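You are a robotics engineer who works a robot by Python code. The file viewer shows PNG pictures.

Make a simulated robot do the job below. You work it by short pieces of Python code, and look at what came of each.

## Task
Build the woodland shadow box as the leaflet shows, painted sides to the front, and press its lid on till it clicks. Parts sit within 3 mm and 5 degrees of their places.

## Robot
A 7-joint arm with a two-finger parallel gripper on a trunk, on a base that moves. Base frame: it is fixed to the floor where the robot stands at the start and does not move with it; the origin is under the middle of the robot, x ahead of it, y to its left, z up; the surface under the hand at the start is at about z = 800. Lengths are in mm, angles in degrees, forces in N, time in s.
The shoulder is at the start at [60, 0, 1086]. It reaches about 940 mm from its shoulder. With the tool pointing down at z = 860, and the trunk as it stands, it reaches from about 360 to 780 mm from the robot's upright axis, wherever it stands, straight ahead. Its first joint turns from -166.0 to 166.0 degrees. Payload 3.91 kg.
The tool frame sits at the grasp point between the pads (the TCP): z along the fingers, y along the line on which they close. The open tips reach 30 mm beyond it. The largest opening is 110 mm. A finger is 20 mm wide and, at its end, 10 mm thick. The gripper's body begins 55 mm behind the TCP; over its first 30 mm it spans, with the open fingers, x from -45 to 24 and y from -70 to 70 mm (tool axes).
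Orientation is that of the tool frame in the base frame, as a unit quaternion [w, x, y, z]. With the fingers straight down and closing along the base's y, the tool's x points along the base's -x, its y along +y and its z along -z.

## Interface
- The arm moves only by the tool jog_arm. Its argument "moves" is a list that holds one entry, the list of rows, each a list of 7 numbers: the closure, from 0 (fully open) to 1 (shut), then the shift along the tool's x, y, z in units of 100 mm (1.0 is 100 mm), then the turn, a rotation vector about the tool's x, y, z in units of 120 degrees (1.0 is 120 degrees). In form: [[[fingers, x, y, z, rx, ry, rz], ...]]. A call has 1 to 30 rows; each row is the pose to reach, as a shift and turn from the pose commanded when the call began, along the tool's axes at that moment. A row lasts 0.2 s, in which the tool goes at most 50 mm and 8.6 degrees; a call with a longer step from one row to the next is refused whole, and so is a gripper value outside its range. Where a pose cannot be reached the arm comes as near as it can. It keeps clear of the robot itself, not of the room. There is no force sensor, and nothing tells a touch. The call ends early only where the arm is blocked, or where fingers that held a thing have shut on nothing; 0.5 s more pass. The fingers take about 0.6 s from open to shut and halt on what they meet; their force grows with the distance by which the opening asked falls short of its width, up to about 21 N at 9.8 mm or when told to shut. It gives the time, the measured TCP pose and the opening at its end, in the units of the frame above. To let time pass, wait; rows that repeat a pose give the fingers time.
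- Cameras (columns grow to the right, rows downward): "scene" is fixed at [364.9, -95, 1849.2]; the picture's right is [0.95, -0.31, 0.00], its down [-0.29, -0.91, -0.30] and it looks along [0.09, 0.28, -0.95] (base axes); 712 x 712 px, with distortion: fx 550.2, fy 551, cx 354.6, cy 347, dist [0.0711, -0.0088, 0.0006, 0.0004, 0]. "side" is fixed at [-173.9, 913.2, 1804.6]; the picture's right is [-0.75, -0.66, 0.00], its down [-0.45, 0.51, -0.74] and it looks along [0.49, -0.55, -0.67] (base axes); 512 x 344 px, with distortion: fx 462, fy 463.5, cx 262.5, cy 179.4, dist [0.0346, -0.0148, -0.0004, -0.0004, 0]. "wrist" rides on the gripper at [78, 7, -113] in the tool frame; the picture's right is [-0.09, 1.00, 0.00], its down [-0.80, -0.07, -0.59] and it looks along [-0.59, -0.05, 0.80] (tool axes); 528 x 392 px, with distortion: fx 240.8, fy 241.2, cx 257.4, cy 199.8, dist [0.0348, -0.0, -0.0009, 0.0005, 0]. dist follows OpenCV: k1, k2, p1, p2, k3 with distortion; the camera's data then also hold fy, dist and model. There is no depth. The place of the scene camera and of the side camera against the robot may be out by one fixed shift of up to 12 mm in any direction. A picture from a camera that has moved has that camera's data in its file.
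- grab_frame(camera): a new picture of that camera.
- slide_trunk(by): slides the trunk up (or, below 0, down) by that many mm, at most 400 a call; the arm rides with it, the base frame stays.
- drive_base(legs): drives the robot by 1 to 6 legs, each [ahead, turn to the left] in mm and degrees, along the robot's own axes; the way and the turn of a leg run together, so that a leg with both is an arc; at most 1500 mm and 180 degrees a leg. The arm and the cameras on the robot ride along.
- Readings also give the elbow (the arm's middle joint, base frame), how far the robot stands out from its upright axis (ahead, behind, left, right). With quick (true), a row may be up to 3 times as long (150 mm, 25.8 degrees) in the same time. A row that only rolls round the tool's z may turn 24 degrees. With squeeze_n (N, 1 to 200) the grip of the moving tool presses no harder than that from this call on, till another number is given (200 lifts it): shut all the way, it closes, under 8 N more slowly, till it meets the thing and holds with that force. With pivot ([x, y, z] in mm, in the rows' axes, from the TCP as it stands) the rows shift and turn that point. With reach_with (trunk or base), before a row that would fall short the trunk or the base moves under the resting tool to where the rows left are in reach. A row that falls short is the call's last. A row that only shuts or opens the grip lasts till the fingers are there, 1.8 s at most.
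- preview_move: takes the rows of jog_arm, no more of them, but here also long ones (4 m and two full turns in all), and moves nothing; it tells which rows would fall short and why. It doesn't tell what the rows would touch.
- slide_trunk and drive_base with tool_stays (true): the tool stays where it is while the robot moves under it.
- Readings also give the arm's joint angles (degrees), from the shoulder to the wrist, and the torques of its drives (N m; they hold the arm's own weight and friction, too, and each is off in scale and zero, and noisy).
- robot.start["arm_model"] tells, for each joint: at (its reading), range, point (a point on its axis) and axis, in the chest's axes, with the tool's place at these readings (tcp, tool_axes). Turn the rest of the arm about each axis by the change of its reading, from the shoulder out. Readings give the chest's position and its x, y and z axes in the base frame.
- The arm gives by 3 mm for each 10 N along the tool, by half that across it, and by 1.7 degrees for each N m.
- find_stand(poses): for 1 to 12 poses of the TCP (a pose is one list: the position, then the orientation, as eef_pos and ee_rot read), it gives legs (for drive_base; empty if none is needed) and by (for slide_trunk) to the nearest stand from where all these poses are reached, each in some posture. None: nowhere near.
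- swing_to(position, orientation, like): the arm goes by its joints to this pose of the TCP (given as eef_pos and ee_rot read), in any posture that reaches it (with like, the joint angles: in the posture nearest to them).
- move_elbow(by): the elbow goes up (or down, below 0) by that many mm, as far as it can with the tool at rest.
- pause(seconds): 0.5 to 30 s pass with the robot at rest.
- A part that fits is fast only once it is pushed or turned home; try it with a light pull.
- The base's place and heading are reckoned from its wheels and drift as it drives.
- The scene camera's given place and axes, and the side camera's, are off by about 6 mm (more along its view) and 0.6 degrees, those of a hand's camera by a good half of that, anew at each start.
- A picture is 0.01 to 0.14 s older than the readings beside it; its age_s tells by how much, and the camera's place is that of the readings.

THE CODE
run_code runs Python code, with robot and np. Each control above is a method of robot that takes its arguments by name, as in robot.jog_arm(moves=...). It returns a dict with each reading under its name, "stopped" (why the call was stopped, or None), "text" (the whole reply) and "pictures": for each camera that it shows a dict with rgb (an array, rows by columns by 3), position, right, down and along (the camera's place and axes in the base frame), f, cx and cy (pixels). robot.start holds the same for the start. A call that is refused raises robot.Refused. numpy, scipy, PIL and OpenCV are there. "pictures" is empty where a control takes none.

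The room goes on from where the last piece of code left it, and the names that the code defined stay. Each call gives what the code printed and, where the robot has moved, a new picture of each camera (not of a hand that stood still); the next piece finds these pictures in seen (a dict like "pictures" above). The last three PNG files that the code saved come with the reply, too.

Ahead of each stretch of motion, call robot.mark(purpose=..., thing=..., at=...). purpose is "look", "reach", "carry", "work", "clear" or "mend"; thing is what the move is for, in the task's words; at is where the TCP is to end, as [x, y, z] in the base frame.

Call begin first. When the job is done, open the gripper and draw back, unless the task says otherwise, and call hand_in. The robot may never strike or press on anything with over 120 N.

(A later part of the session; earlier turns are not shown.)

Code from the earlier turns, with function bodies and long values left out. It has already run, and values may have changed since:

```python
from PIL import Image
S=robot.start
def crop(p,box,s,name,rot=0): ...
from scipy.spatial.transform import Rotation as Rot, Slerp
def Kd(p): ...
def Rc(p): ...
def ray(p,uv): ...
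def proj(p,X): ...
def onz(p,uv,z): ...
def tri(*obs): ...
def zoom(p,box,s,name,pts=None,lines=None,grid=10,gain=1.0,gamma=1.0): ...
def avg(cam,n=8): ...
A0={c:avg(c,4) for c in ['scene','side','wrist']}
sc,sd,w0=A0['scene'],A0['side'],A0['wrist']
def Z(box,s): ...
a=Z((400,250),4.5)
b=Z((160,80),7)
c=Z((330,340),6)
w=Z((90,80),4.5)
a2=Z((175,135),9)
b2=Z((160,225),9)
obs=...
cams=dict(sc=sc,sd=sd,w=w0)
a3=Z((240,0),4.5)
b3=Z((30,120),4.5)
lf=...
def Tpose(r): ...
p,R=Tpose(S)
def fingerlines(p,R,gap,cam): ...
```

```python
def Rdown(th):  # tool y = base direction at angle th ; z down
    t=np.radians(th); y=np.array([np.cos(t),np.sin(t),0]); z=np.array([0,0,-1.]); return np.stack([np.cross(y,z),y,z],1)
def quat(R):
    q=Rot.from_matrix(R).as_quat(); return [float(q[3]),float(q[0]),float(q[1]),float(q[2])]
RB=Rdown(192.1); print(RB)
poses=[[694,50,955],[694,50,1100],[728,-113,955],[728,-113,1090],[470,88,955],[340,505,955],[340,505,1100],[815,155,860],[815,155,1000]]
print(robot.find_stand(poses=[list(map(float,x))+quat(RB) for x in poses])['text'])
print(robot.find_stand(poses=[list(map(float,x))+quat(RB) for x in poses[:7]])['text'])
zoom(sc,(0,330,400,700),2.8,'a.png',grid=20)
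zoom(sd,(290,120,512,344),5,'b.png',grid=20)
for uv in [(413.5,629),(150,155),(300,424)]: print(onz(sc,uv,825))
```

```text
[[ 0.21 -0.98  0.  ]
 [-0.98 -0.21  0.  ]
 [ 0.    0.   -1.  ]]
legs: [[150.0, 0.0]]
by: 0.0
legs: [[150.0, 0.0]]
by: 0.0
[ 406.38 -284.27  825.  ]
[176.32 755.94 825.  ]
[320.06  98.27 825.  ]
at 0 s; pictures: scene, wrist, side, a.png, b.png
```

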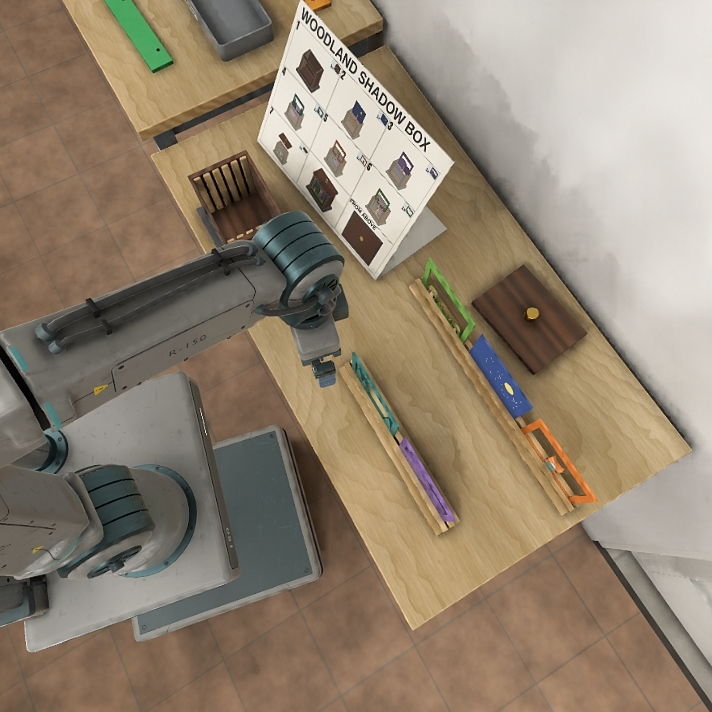

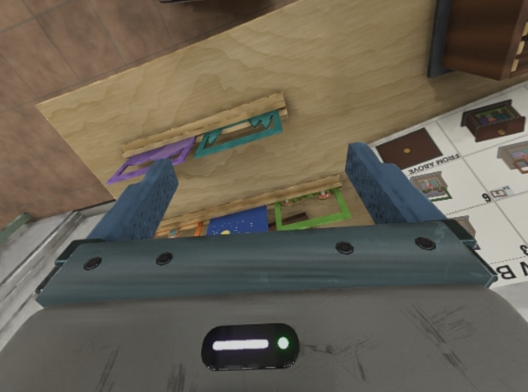

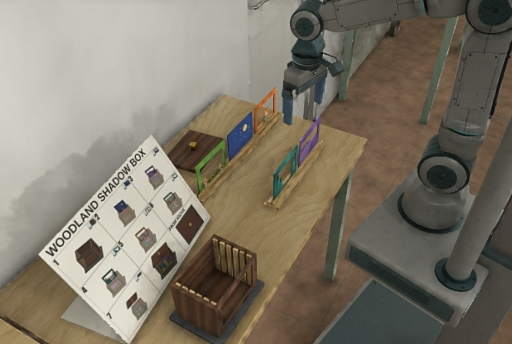

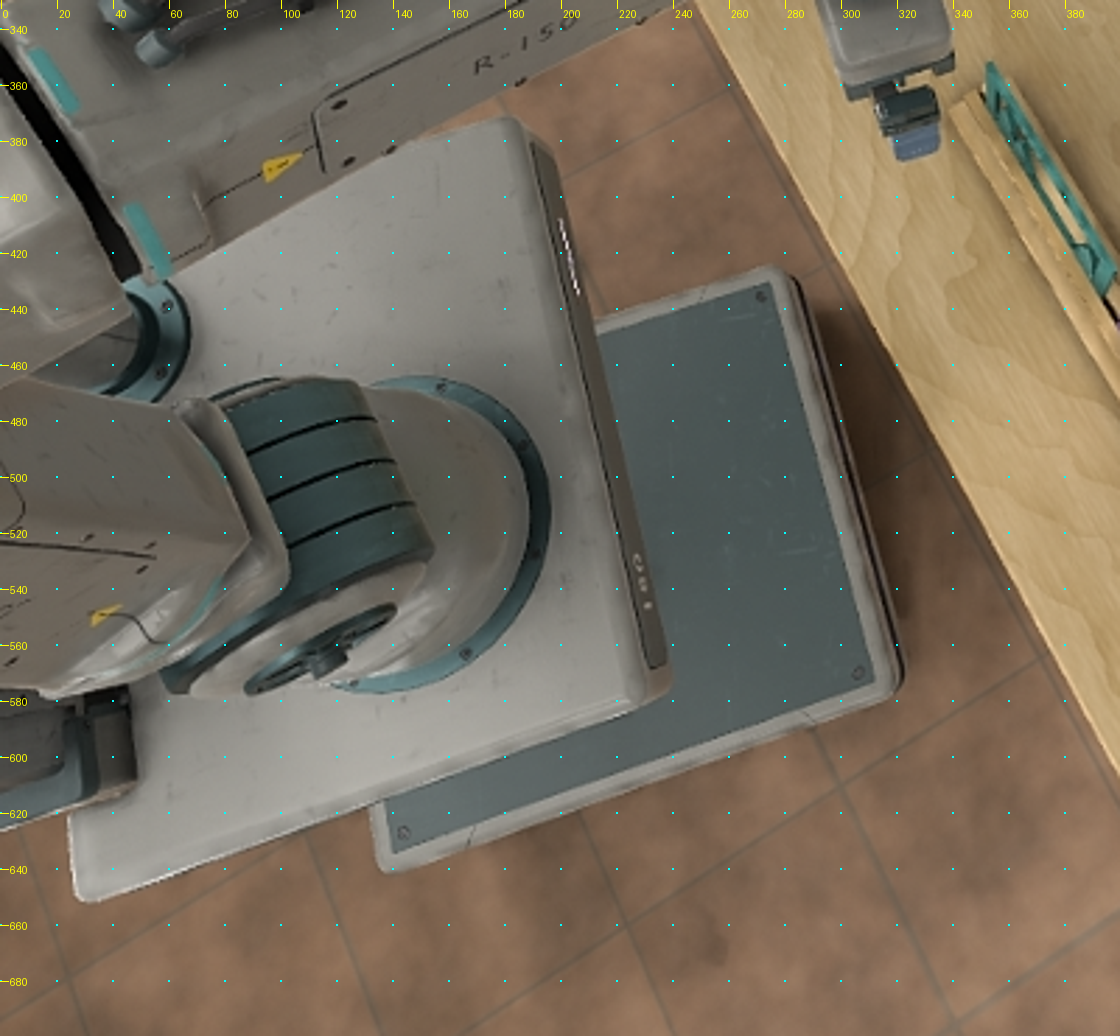

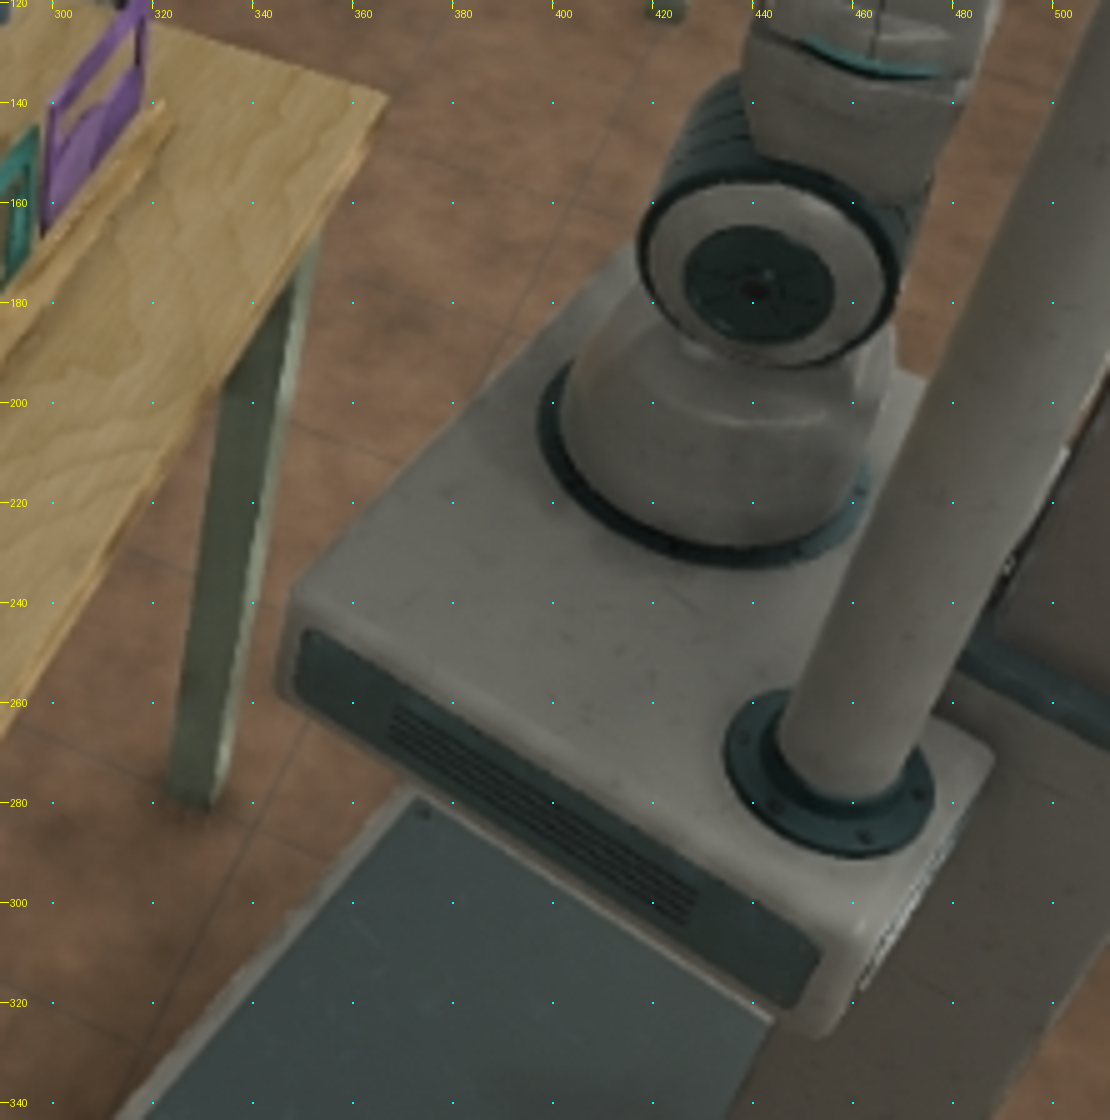

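```python
print('plat FL top',tri((sc,(185,372)),(sd,(347.5,238))))
print('plat FL bot',tri((sc,(196,385)),(sd,(345,257))))
print('base FL',tri((sc,(279,423)),(sd,(290,365))), onz(sc,(279,423),280),onz(sc,(320,578),280),onz(sd,(371,277),280))
print('leg',onz(sd,(328,281),0))
def rows_for(p0,R0,pl):
    out=[]
    for g,p,R in pl:
        out.append([float(g)]+list(R0.T@(np.array(p)-p0)/100)+list(np.degrees(Rot.from_matrix(R0.T@R).as_rotvec())/120))
    return [[ [float(x) for x in r] for r in out]]
p0,R0=Tpose(S)
for x in poses:
    r=robot.preview_move(moves=rows_for(p0,R0,[(0.5,x,RB)])); print(x,r['text'])
```

```text
plat FL top (array([161.93, 222.58, 935.29]), [1.7, 1.7])
plat FL bot (array([159.7, 219.1, 859.6]), [0.8, 0.8])
base FL (array([251.55, 251.57, 190.46]), [21.8, 21.8]) [239.98 222.32 280.  ] [ 235.88 -200.86  280.  ] [ 230.6  -192.88  280.  ]
leg [ 442.45 -243.65    0.  ]
[694, 50, 955] every row is in reach
[694, 50, 1100] every row is in reach
[728, -113, 955] every row is in reach
[728, -113, 1090] every row is in reach
[470, 88, 955] every row is in reach
[340, 505, 955] every row is in reach
[340, 505, 1100] every row is in reach
[815, 155, 860] would fall short: row 1 (row 1: the arm is stretched; short by 45.0 mm and 9.0 degrees; no clear posture reaches the last pose from here; it does with the base 100.0 mm ahead and 0.0 to the left; it does with the tool turned by [6.0, -29.0, 0.0] degrees about the base axes; with reach_with the robot looks for a place from which the rows are in reach)
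[815, 155, 1000] would fall short: row 1 (row 1: the arm is stretched; short by 53.0 mm and 12.0 degrees; no clear posture reaches the last pose from here; it does with the base 200.0 mm ahead and 0.0 to the left; it does with the tool turned by [6.0, -29.0, 0.0] degrees about the base axes; with reach_with the robot looks for a place from which the rows are in reach)
at 0 s; pictures: scene, wrist, side
```

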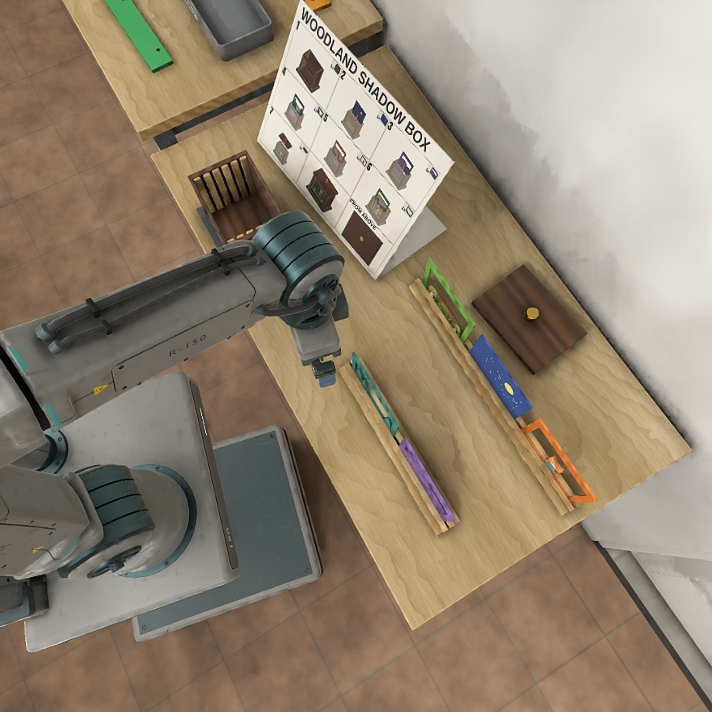

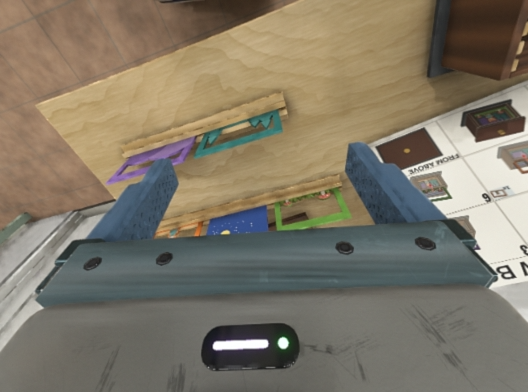

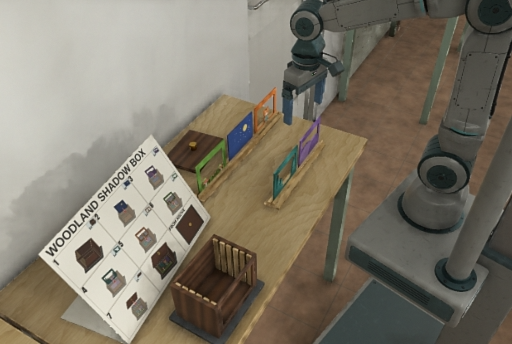

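```python
VIEWS=[]
def snap(tag,r,n=4,cams=('wrist','scene','side')):
    v=dict(tag=tag,r={k:x for k,x in r.items() if k!='pictures'})
    for c_ in cams: v[c_]=avg(c_,n)
    VIEWS.append(v); return v
VIEWS.append(dict(tag='start',r={k:x for k,x in S.items() if k!='pictures'},**A0))
robot.mark(purpose='reach',thing='blue sky panel',at=[496,130,1173])
r=robot.drive_base(legs=[[105,0]]); print(r['text'])
v=snap('driven',r)
g=robot.grab_frame(camera='wrist'); print(g['text'], g.keys())
for c_ in ('wrist','scene','side'): print(v[c_]['position'],v[c_]['along'])
```

```text
t: 1.4
eef_pos: [497.6, 129.4, 1173.9]
ee_rot: [0.0, 0.0, 1.0, 0.001]
finger_gap: 109.9
joint angles: [-13.9, -3.5, 7.1, 114.3, 0.5, 69.1, 20.9]
joint torques: [-0.29, -8.36, -0.71, -8.32, 0.01, -0.07, 0.09]
elbow: [179.3, 8.6, 1471.5]
trunk travel left (down, up): [-531.0, 79.0]
robot x, y, heading: [108.1, -0.8, -0.2]
stands out: [442.0, 250.0, 258.0, 258.0]
chest position: [107.3, 1.1, 1086.5]
chest axes: [[1.0, -0.0008, -0.0004], [0.0008, 1.0, -0.0001], [0.0004, 0.0001, 1.0]]
taken dict_keys(['stopped', 'text', 'taken', 'pictures'])
[ 420.6  137.5 1286.7] [ 0.59 -0.05 -0.81]
[ 364.9  -95.  1849.2] [ 0.09  0.28 -0.95]
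[-173.9  913.2 1804.6] [ 0.49 -0.55 -0.67]
at 1 s; pictures: scene, wrist, side
```

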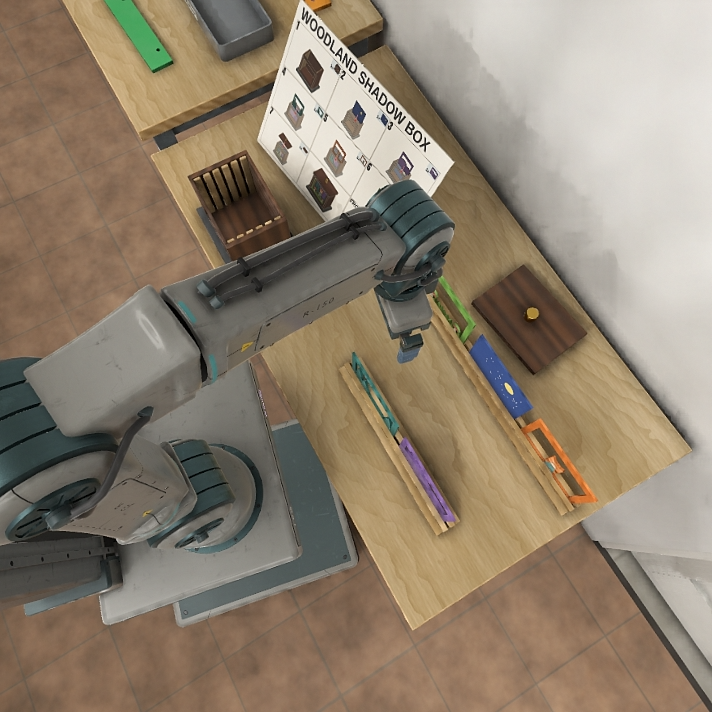

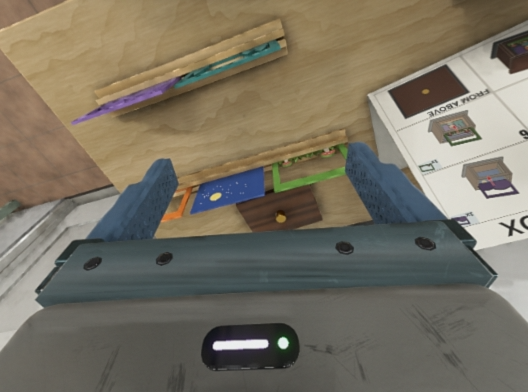

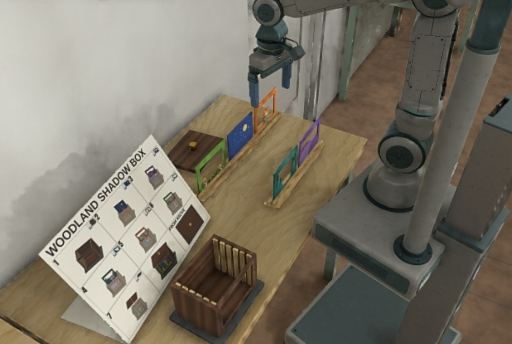

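```python
from scipy.interpolate import PchipInterpolator
CMD=dict(p=np.array([498.4,130.2,1173.6]),R=Tpose(r)[1],g=0.0)
LOG=[]
def gof(gap): return float(np.clip(1-gap/110,0,1))
def rounded(pts,rad):
    pts=[np.array(x,float) for x in pts]; out=[pts[0]]
    rads=rad if hasattr(rad,'__len__') else [rad]*(len(pts)-2)
    for i in range(1,len(pts)-1):
        a_,b_,c_=pts[i-1],pts[i],pts[i+1]
        la,lc=np.linalg.norm(a_-b_),np.linalg.norm(c_-b_)
        ra,rc=rads[i-1] if hasattr(rads[i-1],'__len__') else (rads[i-1],)*2
        s=b_+(a_-b_)/la*min(ra,la*(0.5 if i>1 else .95)); e=b_+(c_-b_)/lc*min(rc,lc*(0.5 if i<len(pts)-2 else .95))
        for t in np.linspace(0,1,20): out.append((1-t)**2*s+2*t*(1-t)*b_+t*t*e)
    out.append(pts[-1]); out=np.array(out)
    s=np.r_[0,np.cumsum(np.linalg.norm(np.diff(out,axis=0),axis=1))]
    return out,s
def plan(pts,R1=None,g1=None,rad=40,vmax=42,acc=12,vlim=None,rot_span=(0,1),g_span=(0,1),nmin=1):
    P,s=rounded([CMD['p']]+list(pts),rad); L=s[-1]
    R0=CMD['R']; R1=R0 if R1 is None else R1; g0=CMD['g']; g1=g0 if g1 is None else g1
    rv=Rot.from_matrix(R0.T@R1).as_rotvec(); ang=np.degrees(np.linalg.norm(rv))
    ss=np.linspace(0,L,600); ds=ss[1]-ss[0]
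    at=lambda x:np.array([np.interp(x,s,P[:,k]) for k in range(3)])
    v=np.full(600,float(vmax))
    if vlim: v=np.minimum(v,[vlim(x,at(x)) for x in ss])
    if ang>0.01:
        m=(ss>=rot_span[0]*L-1e-6)&(ss<=rot_span[1]*L+1e-6); v[m]=np.minimum(v[m],8.2*(rot_span[1]-rot_span[0])*L/ang)
    v[0]=min(v[0],3); v[-1]=min(v[-1],2)
    for i in range(1,600): v[i]=min(v[i],np.sqrt(v[i-1]**2+2*acc*ds))
    for i in range(598,-1,-1): v[i]=min(v[i],np.sqrt(v[i+1]**2+2*acc*ds))
    t=np.r_[0,np.cumsum(2*ds/(v[1:]+v[:-1]))]; n=max(nmin,int(np.ceil(t[-1])))
    out=[]
    for k in range(1,n+1):
        x=np.interp(t[-1]*k/n,t,ss); f=x/L
        fr=np.clip((f-rot_span[0])/(rot_span[1]-rot_span[0]),0,1); fg=np.clip((f-g_span[0])/(g_span[1]-g_span[0]),0,1)
        out.append((g0+(g1-g0)*fg,at(x),R0@Rot.from_rotvec(rv*fr).as_matrix()))
    return out
def run(pl,**kw):
    assert len(pl)<=30,len(pl)
    r=robot.jog_arm(moves=rows_for(CMD['p'],CMD['R'],pl),**kw)
    CMD['g'],CMD['p'],CMD['R']=pl[-1][0],np.array(pl[-1][1],float),pl[-1][2]
    p,R=Tpose(r)
    LOG.append((dict(CMD),{k:x for k,x in r.items() if k!='pictures'}))
    print('rows',len(pl),'stopped',r['stopped'],'t',r['t'],'cmd',CMD['p'],'meas-cmd',p-CMD['p'],'rot',np.degrees(Rot.from_matrix(R@CMD['R'].T).as_rotvec()),'gap',r['finger_gap'])
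    print('  q',r['joint angles'],'tau',r['joint torques'],'chest',r['chest position'])
    return r
pl=plan([[690,52,1075],[690,52,1030]],RB,gof(40),rad=[(120,40)],rot_span=(0,.97))
print(len(pl),robot.preview_move(moves=rows_for(CMD['p'],CMD['R'],pl))['text'])
robot.mark(purpose='reach',thing='blue sky panel',at=[690,52,1030])
r=run(pl); v=snap('aboveblue',r)
zoom(v['wrist'],(0,0,528,260),2.5,'a.png',grid=20)
```

```text
15 every row is in reach
rows 15 stopped None t 5.0 cmd [ 690.   52. 1030.] meas-cmd [-1.4 -1.3 -0.9] rot [-0.16 -0.02 -0.08] gap 39.2
  q [2.9, 29.0, 11.6, 95.9, -7.0, 55.8, -90.9] tau [-0.52, -17.98, -0.13, -7.89, -0.08, -0.25, 0.15] chest [106.9, 1.1, 1086.5]
at 5 s; pictures: scene, wrist, side, a.png
```

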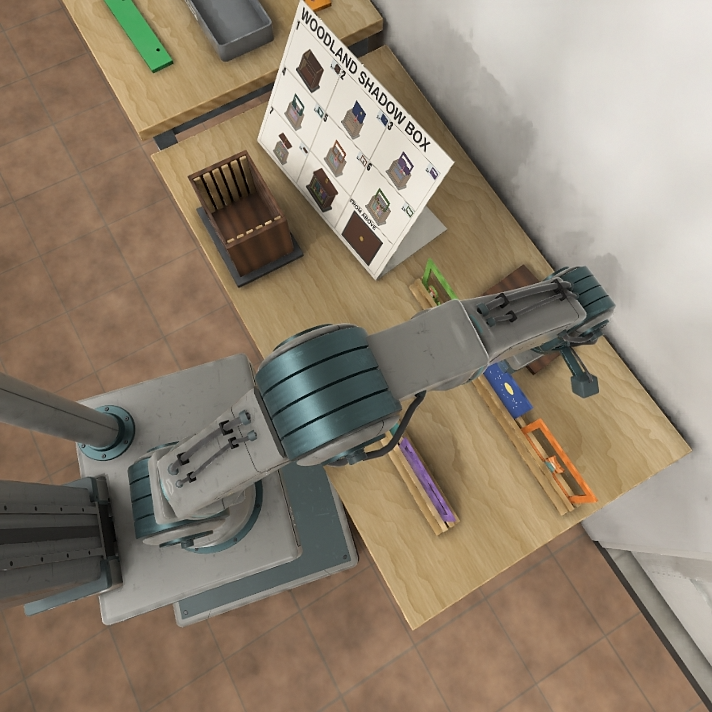

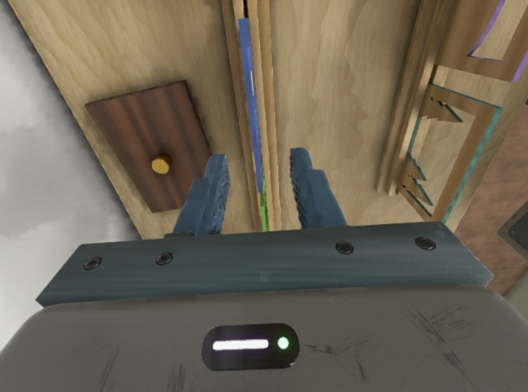

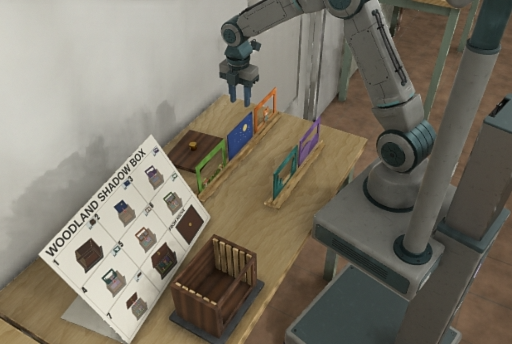

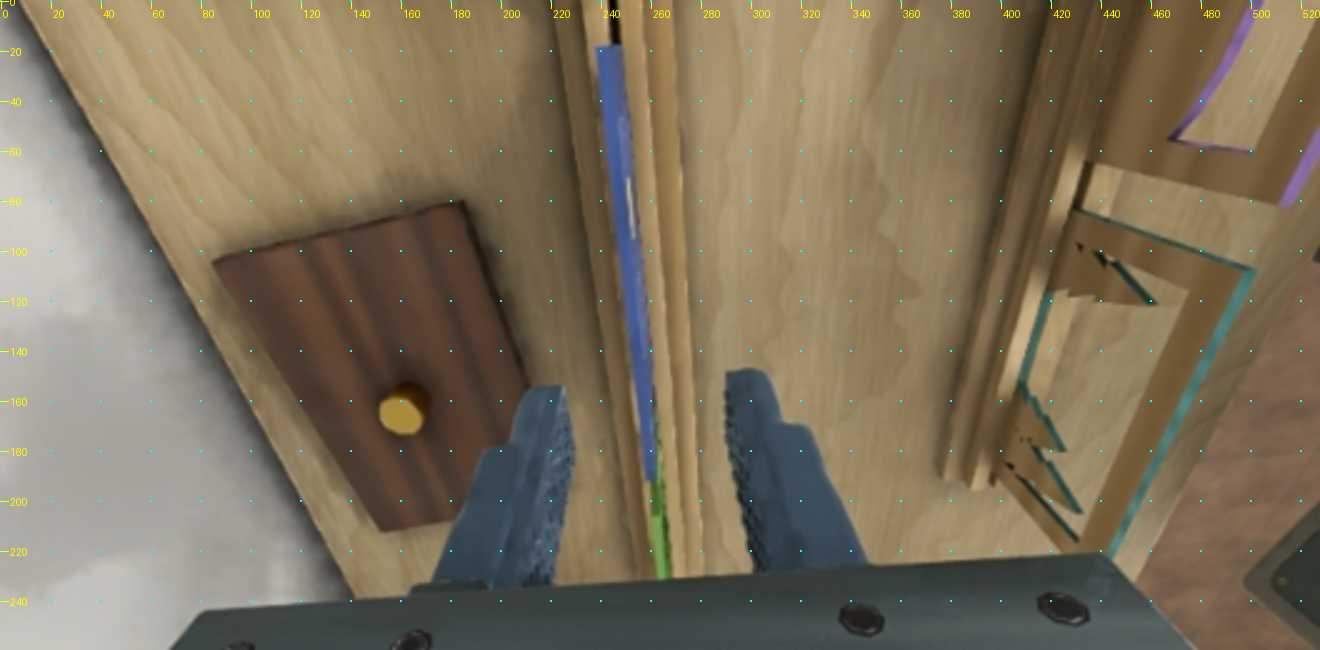

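```python
for v in VIEWS:
    p,R=Tpose(v['r']); wv=v['wrist']
    print(v['tag'],R.T@(wv['position']-p), np.round((Rc(wv)@R).ravel(),4).tolist())
zoom(VIEWS[1]['wrist'],(60,10,300,140),5.5,'a.png')
zoom(VIEWS[1]['wrist'],(150,120,380,250),5.5,'b.png')
zoom(VIEWS[2]['wrist'],(70,0,350,240),4.5,'c.png')
```

```text
start [  79.      6.43 -114.19] [-0.0884, 0.9961, 0.0026, -0.8016, -0.0696, -0.5938, -0.5913, -0.0545, 0.8046]
driven [  77.      8.33 -112.78] [-0.0885, 0.9961, 0.0036, -0.803, -0.0692, -0.592, -0.5894, -0.0553, 0.8059]
aboveblue [  78.63    6.79 -114.28] [-0.0872, 0.9962, -0.0016, -0.8015, -0.0711, -0.5938, -0.5916, -0.0505, 0.8046]
at 5 s; pictures: a.png, b.png, c.png
```

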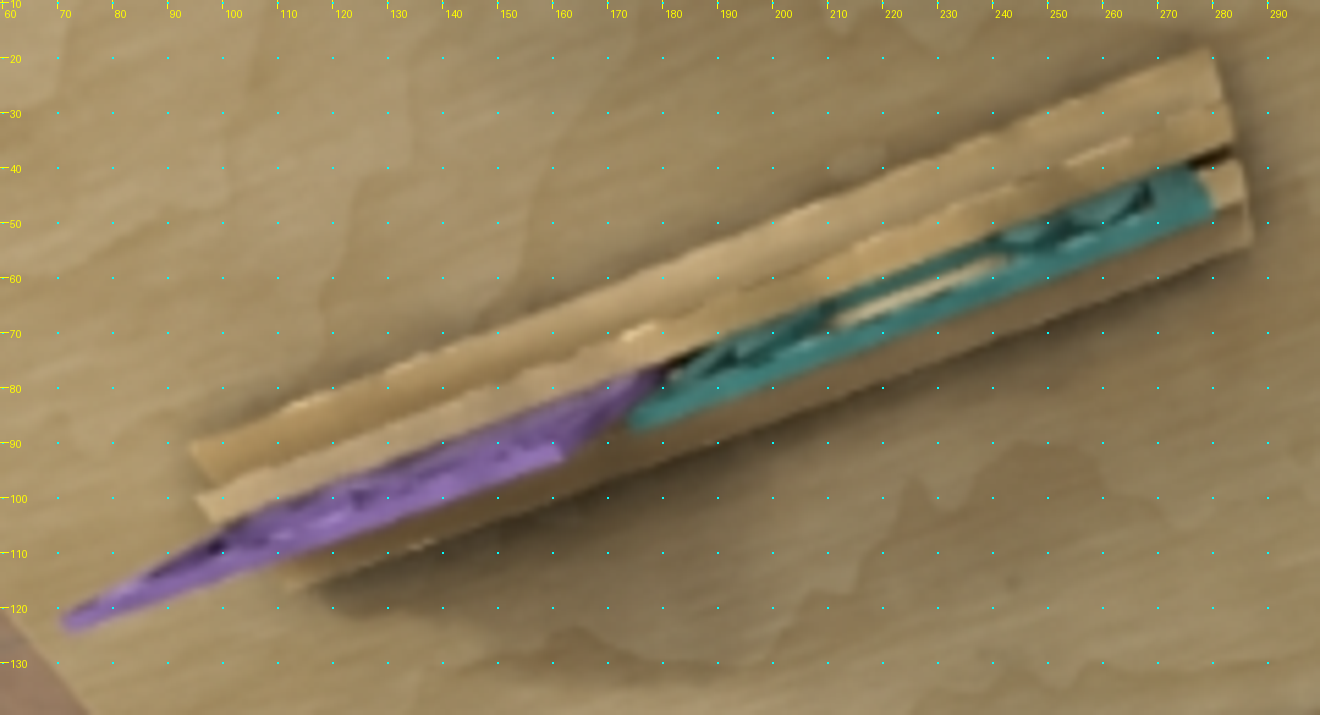

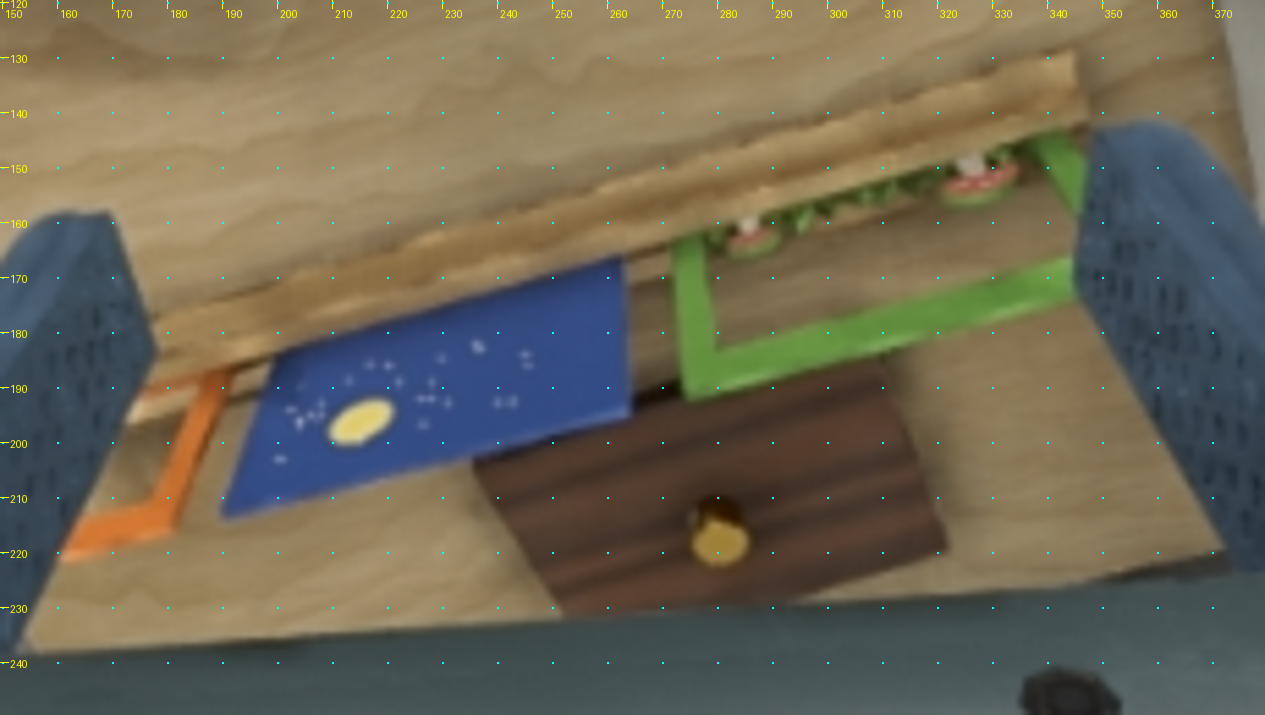

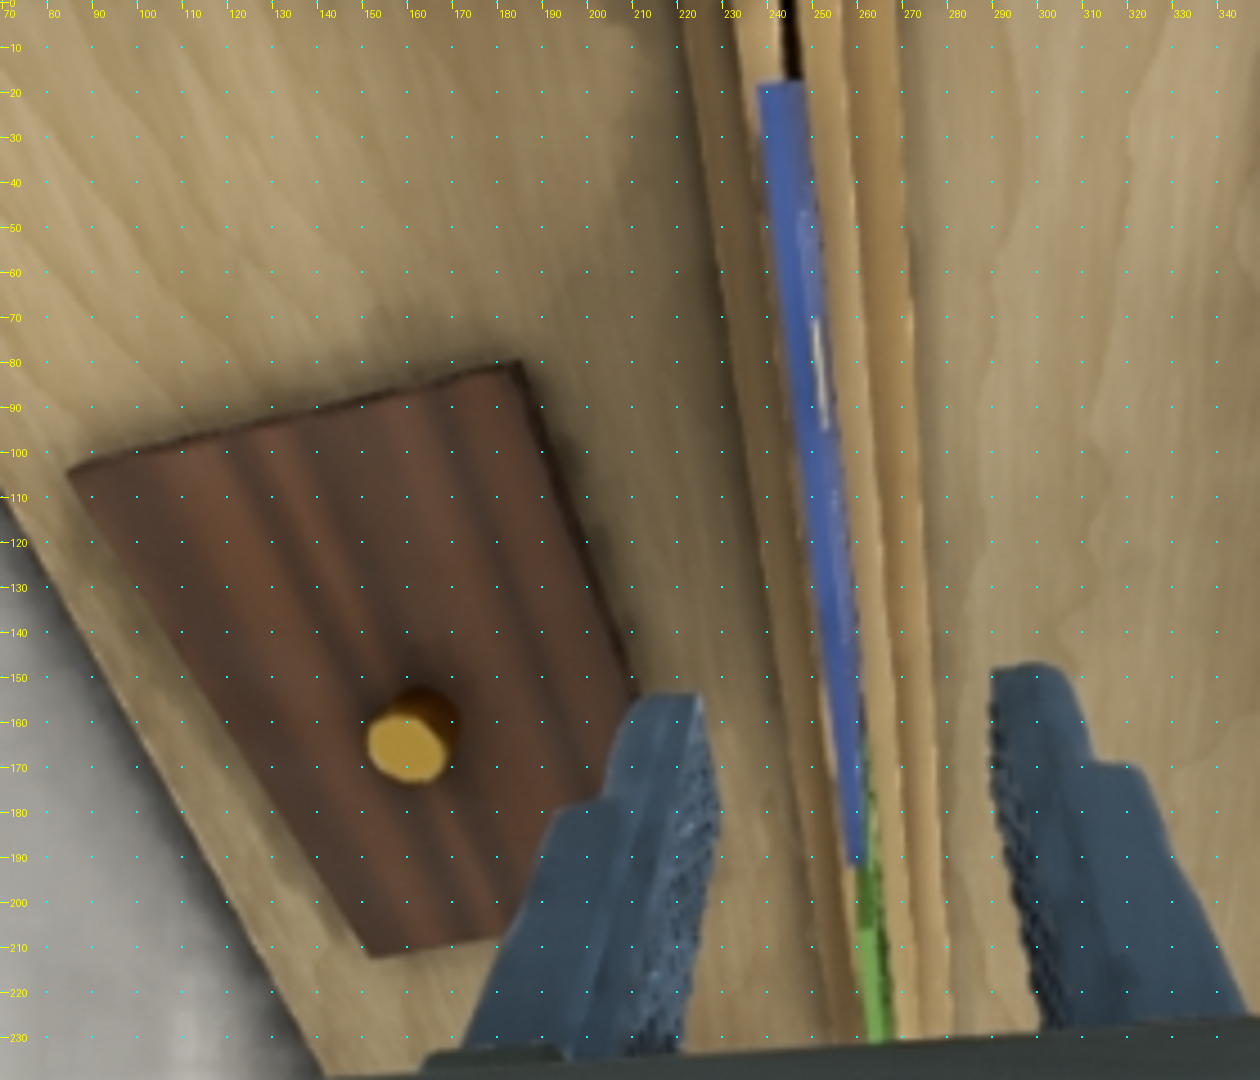

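```python
zoom(VIEWS[2]['scene'],(180,140,310,295),7.5,'a.png',gamma=.8)
im=[]
for v,box in zip(VIEWS,[(275,85,330,130),(240,72,295,117),(213,70,268,115)]):
    p,R=Tpose(v['r']); zoom(v['side'],box,9,'t.png',lines=fingerlines(p,R,v['r']['finger_gap'],v['side'])); im.append(np.array(Image.open('t.png')))
Image.fromarray(np.hstack(im)).save('b.png')
zoom(VIEWS[2]['wrist'],(368,40,528,240),5.5,'c.png')
```

```text
at 5 s; pictures: t.png, b.png, c.png
```

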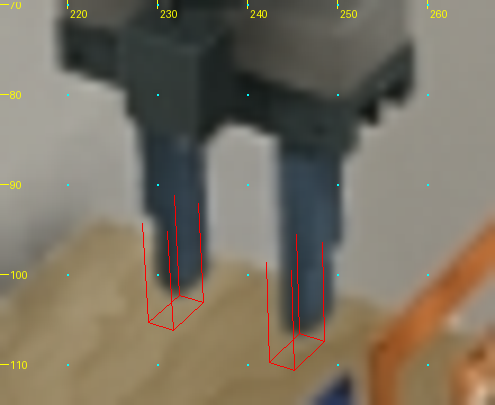

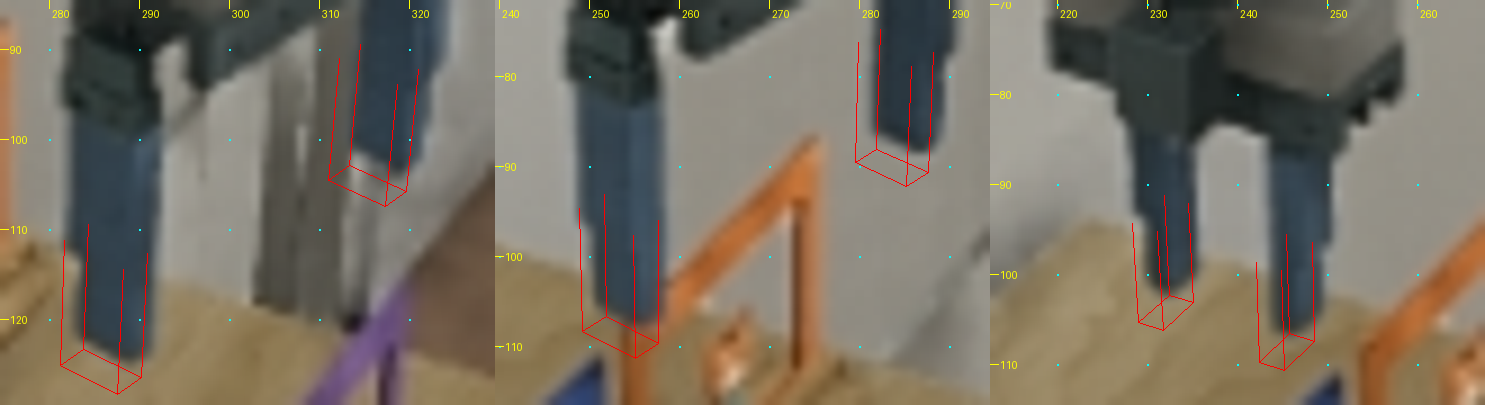

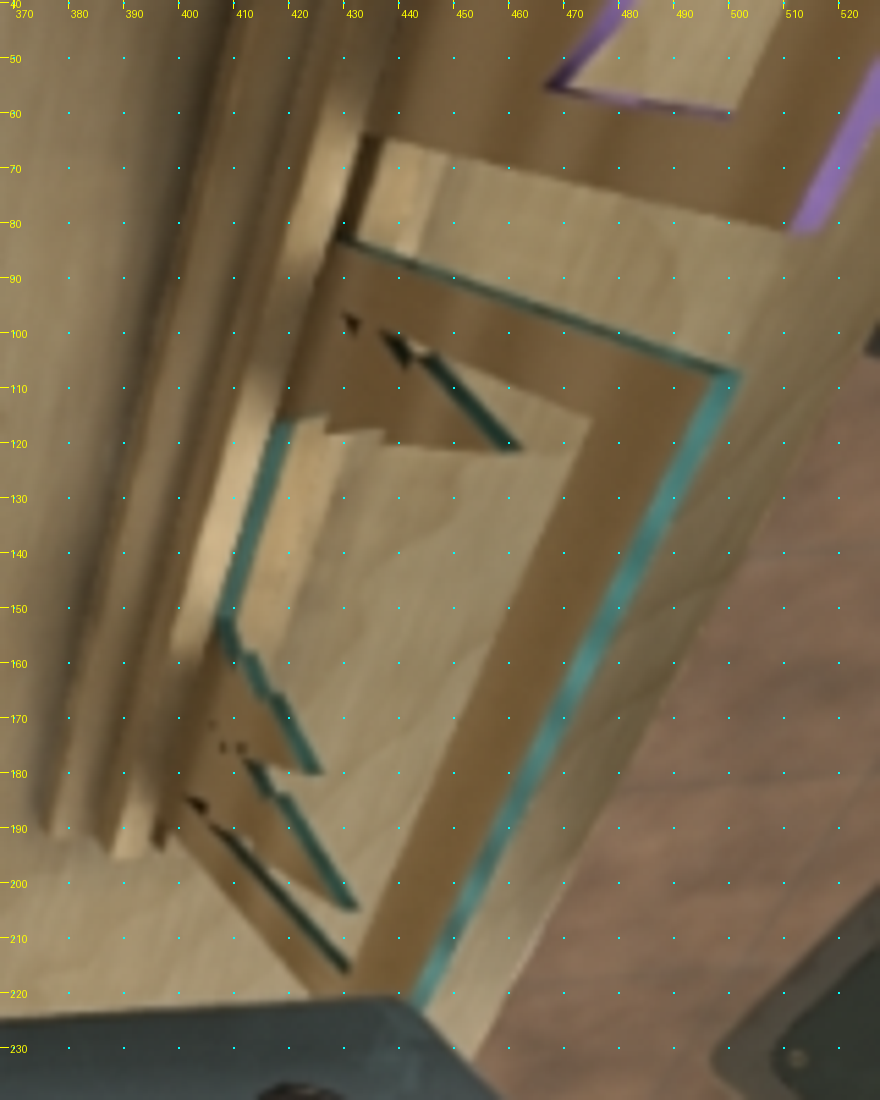

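```python
zoom(VIEWS[2]['scene'],(180,140,310,295),7.5,'a.png',gamma=.8)
v=VIEWS[1];p,R=Tpose(v['r'])
zoom(v['scene'],(370,290,445,375),10,'b.png',lines=fingerlines(p,R,110,sc))
zoom(VIEWS[0]['wrist'],(358,0,528,180),6,'c.png',gamma=.7)
```

```text
at 5 s; pictures: a.png, b.png, c.png
```

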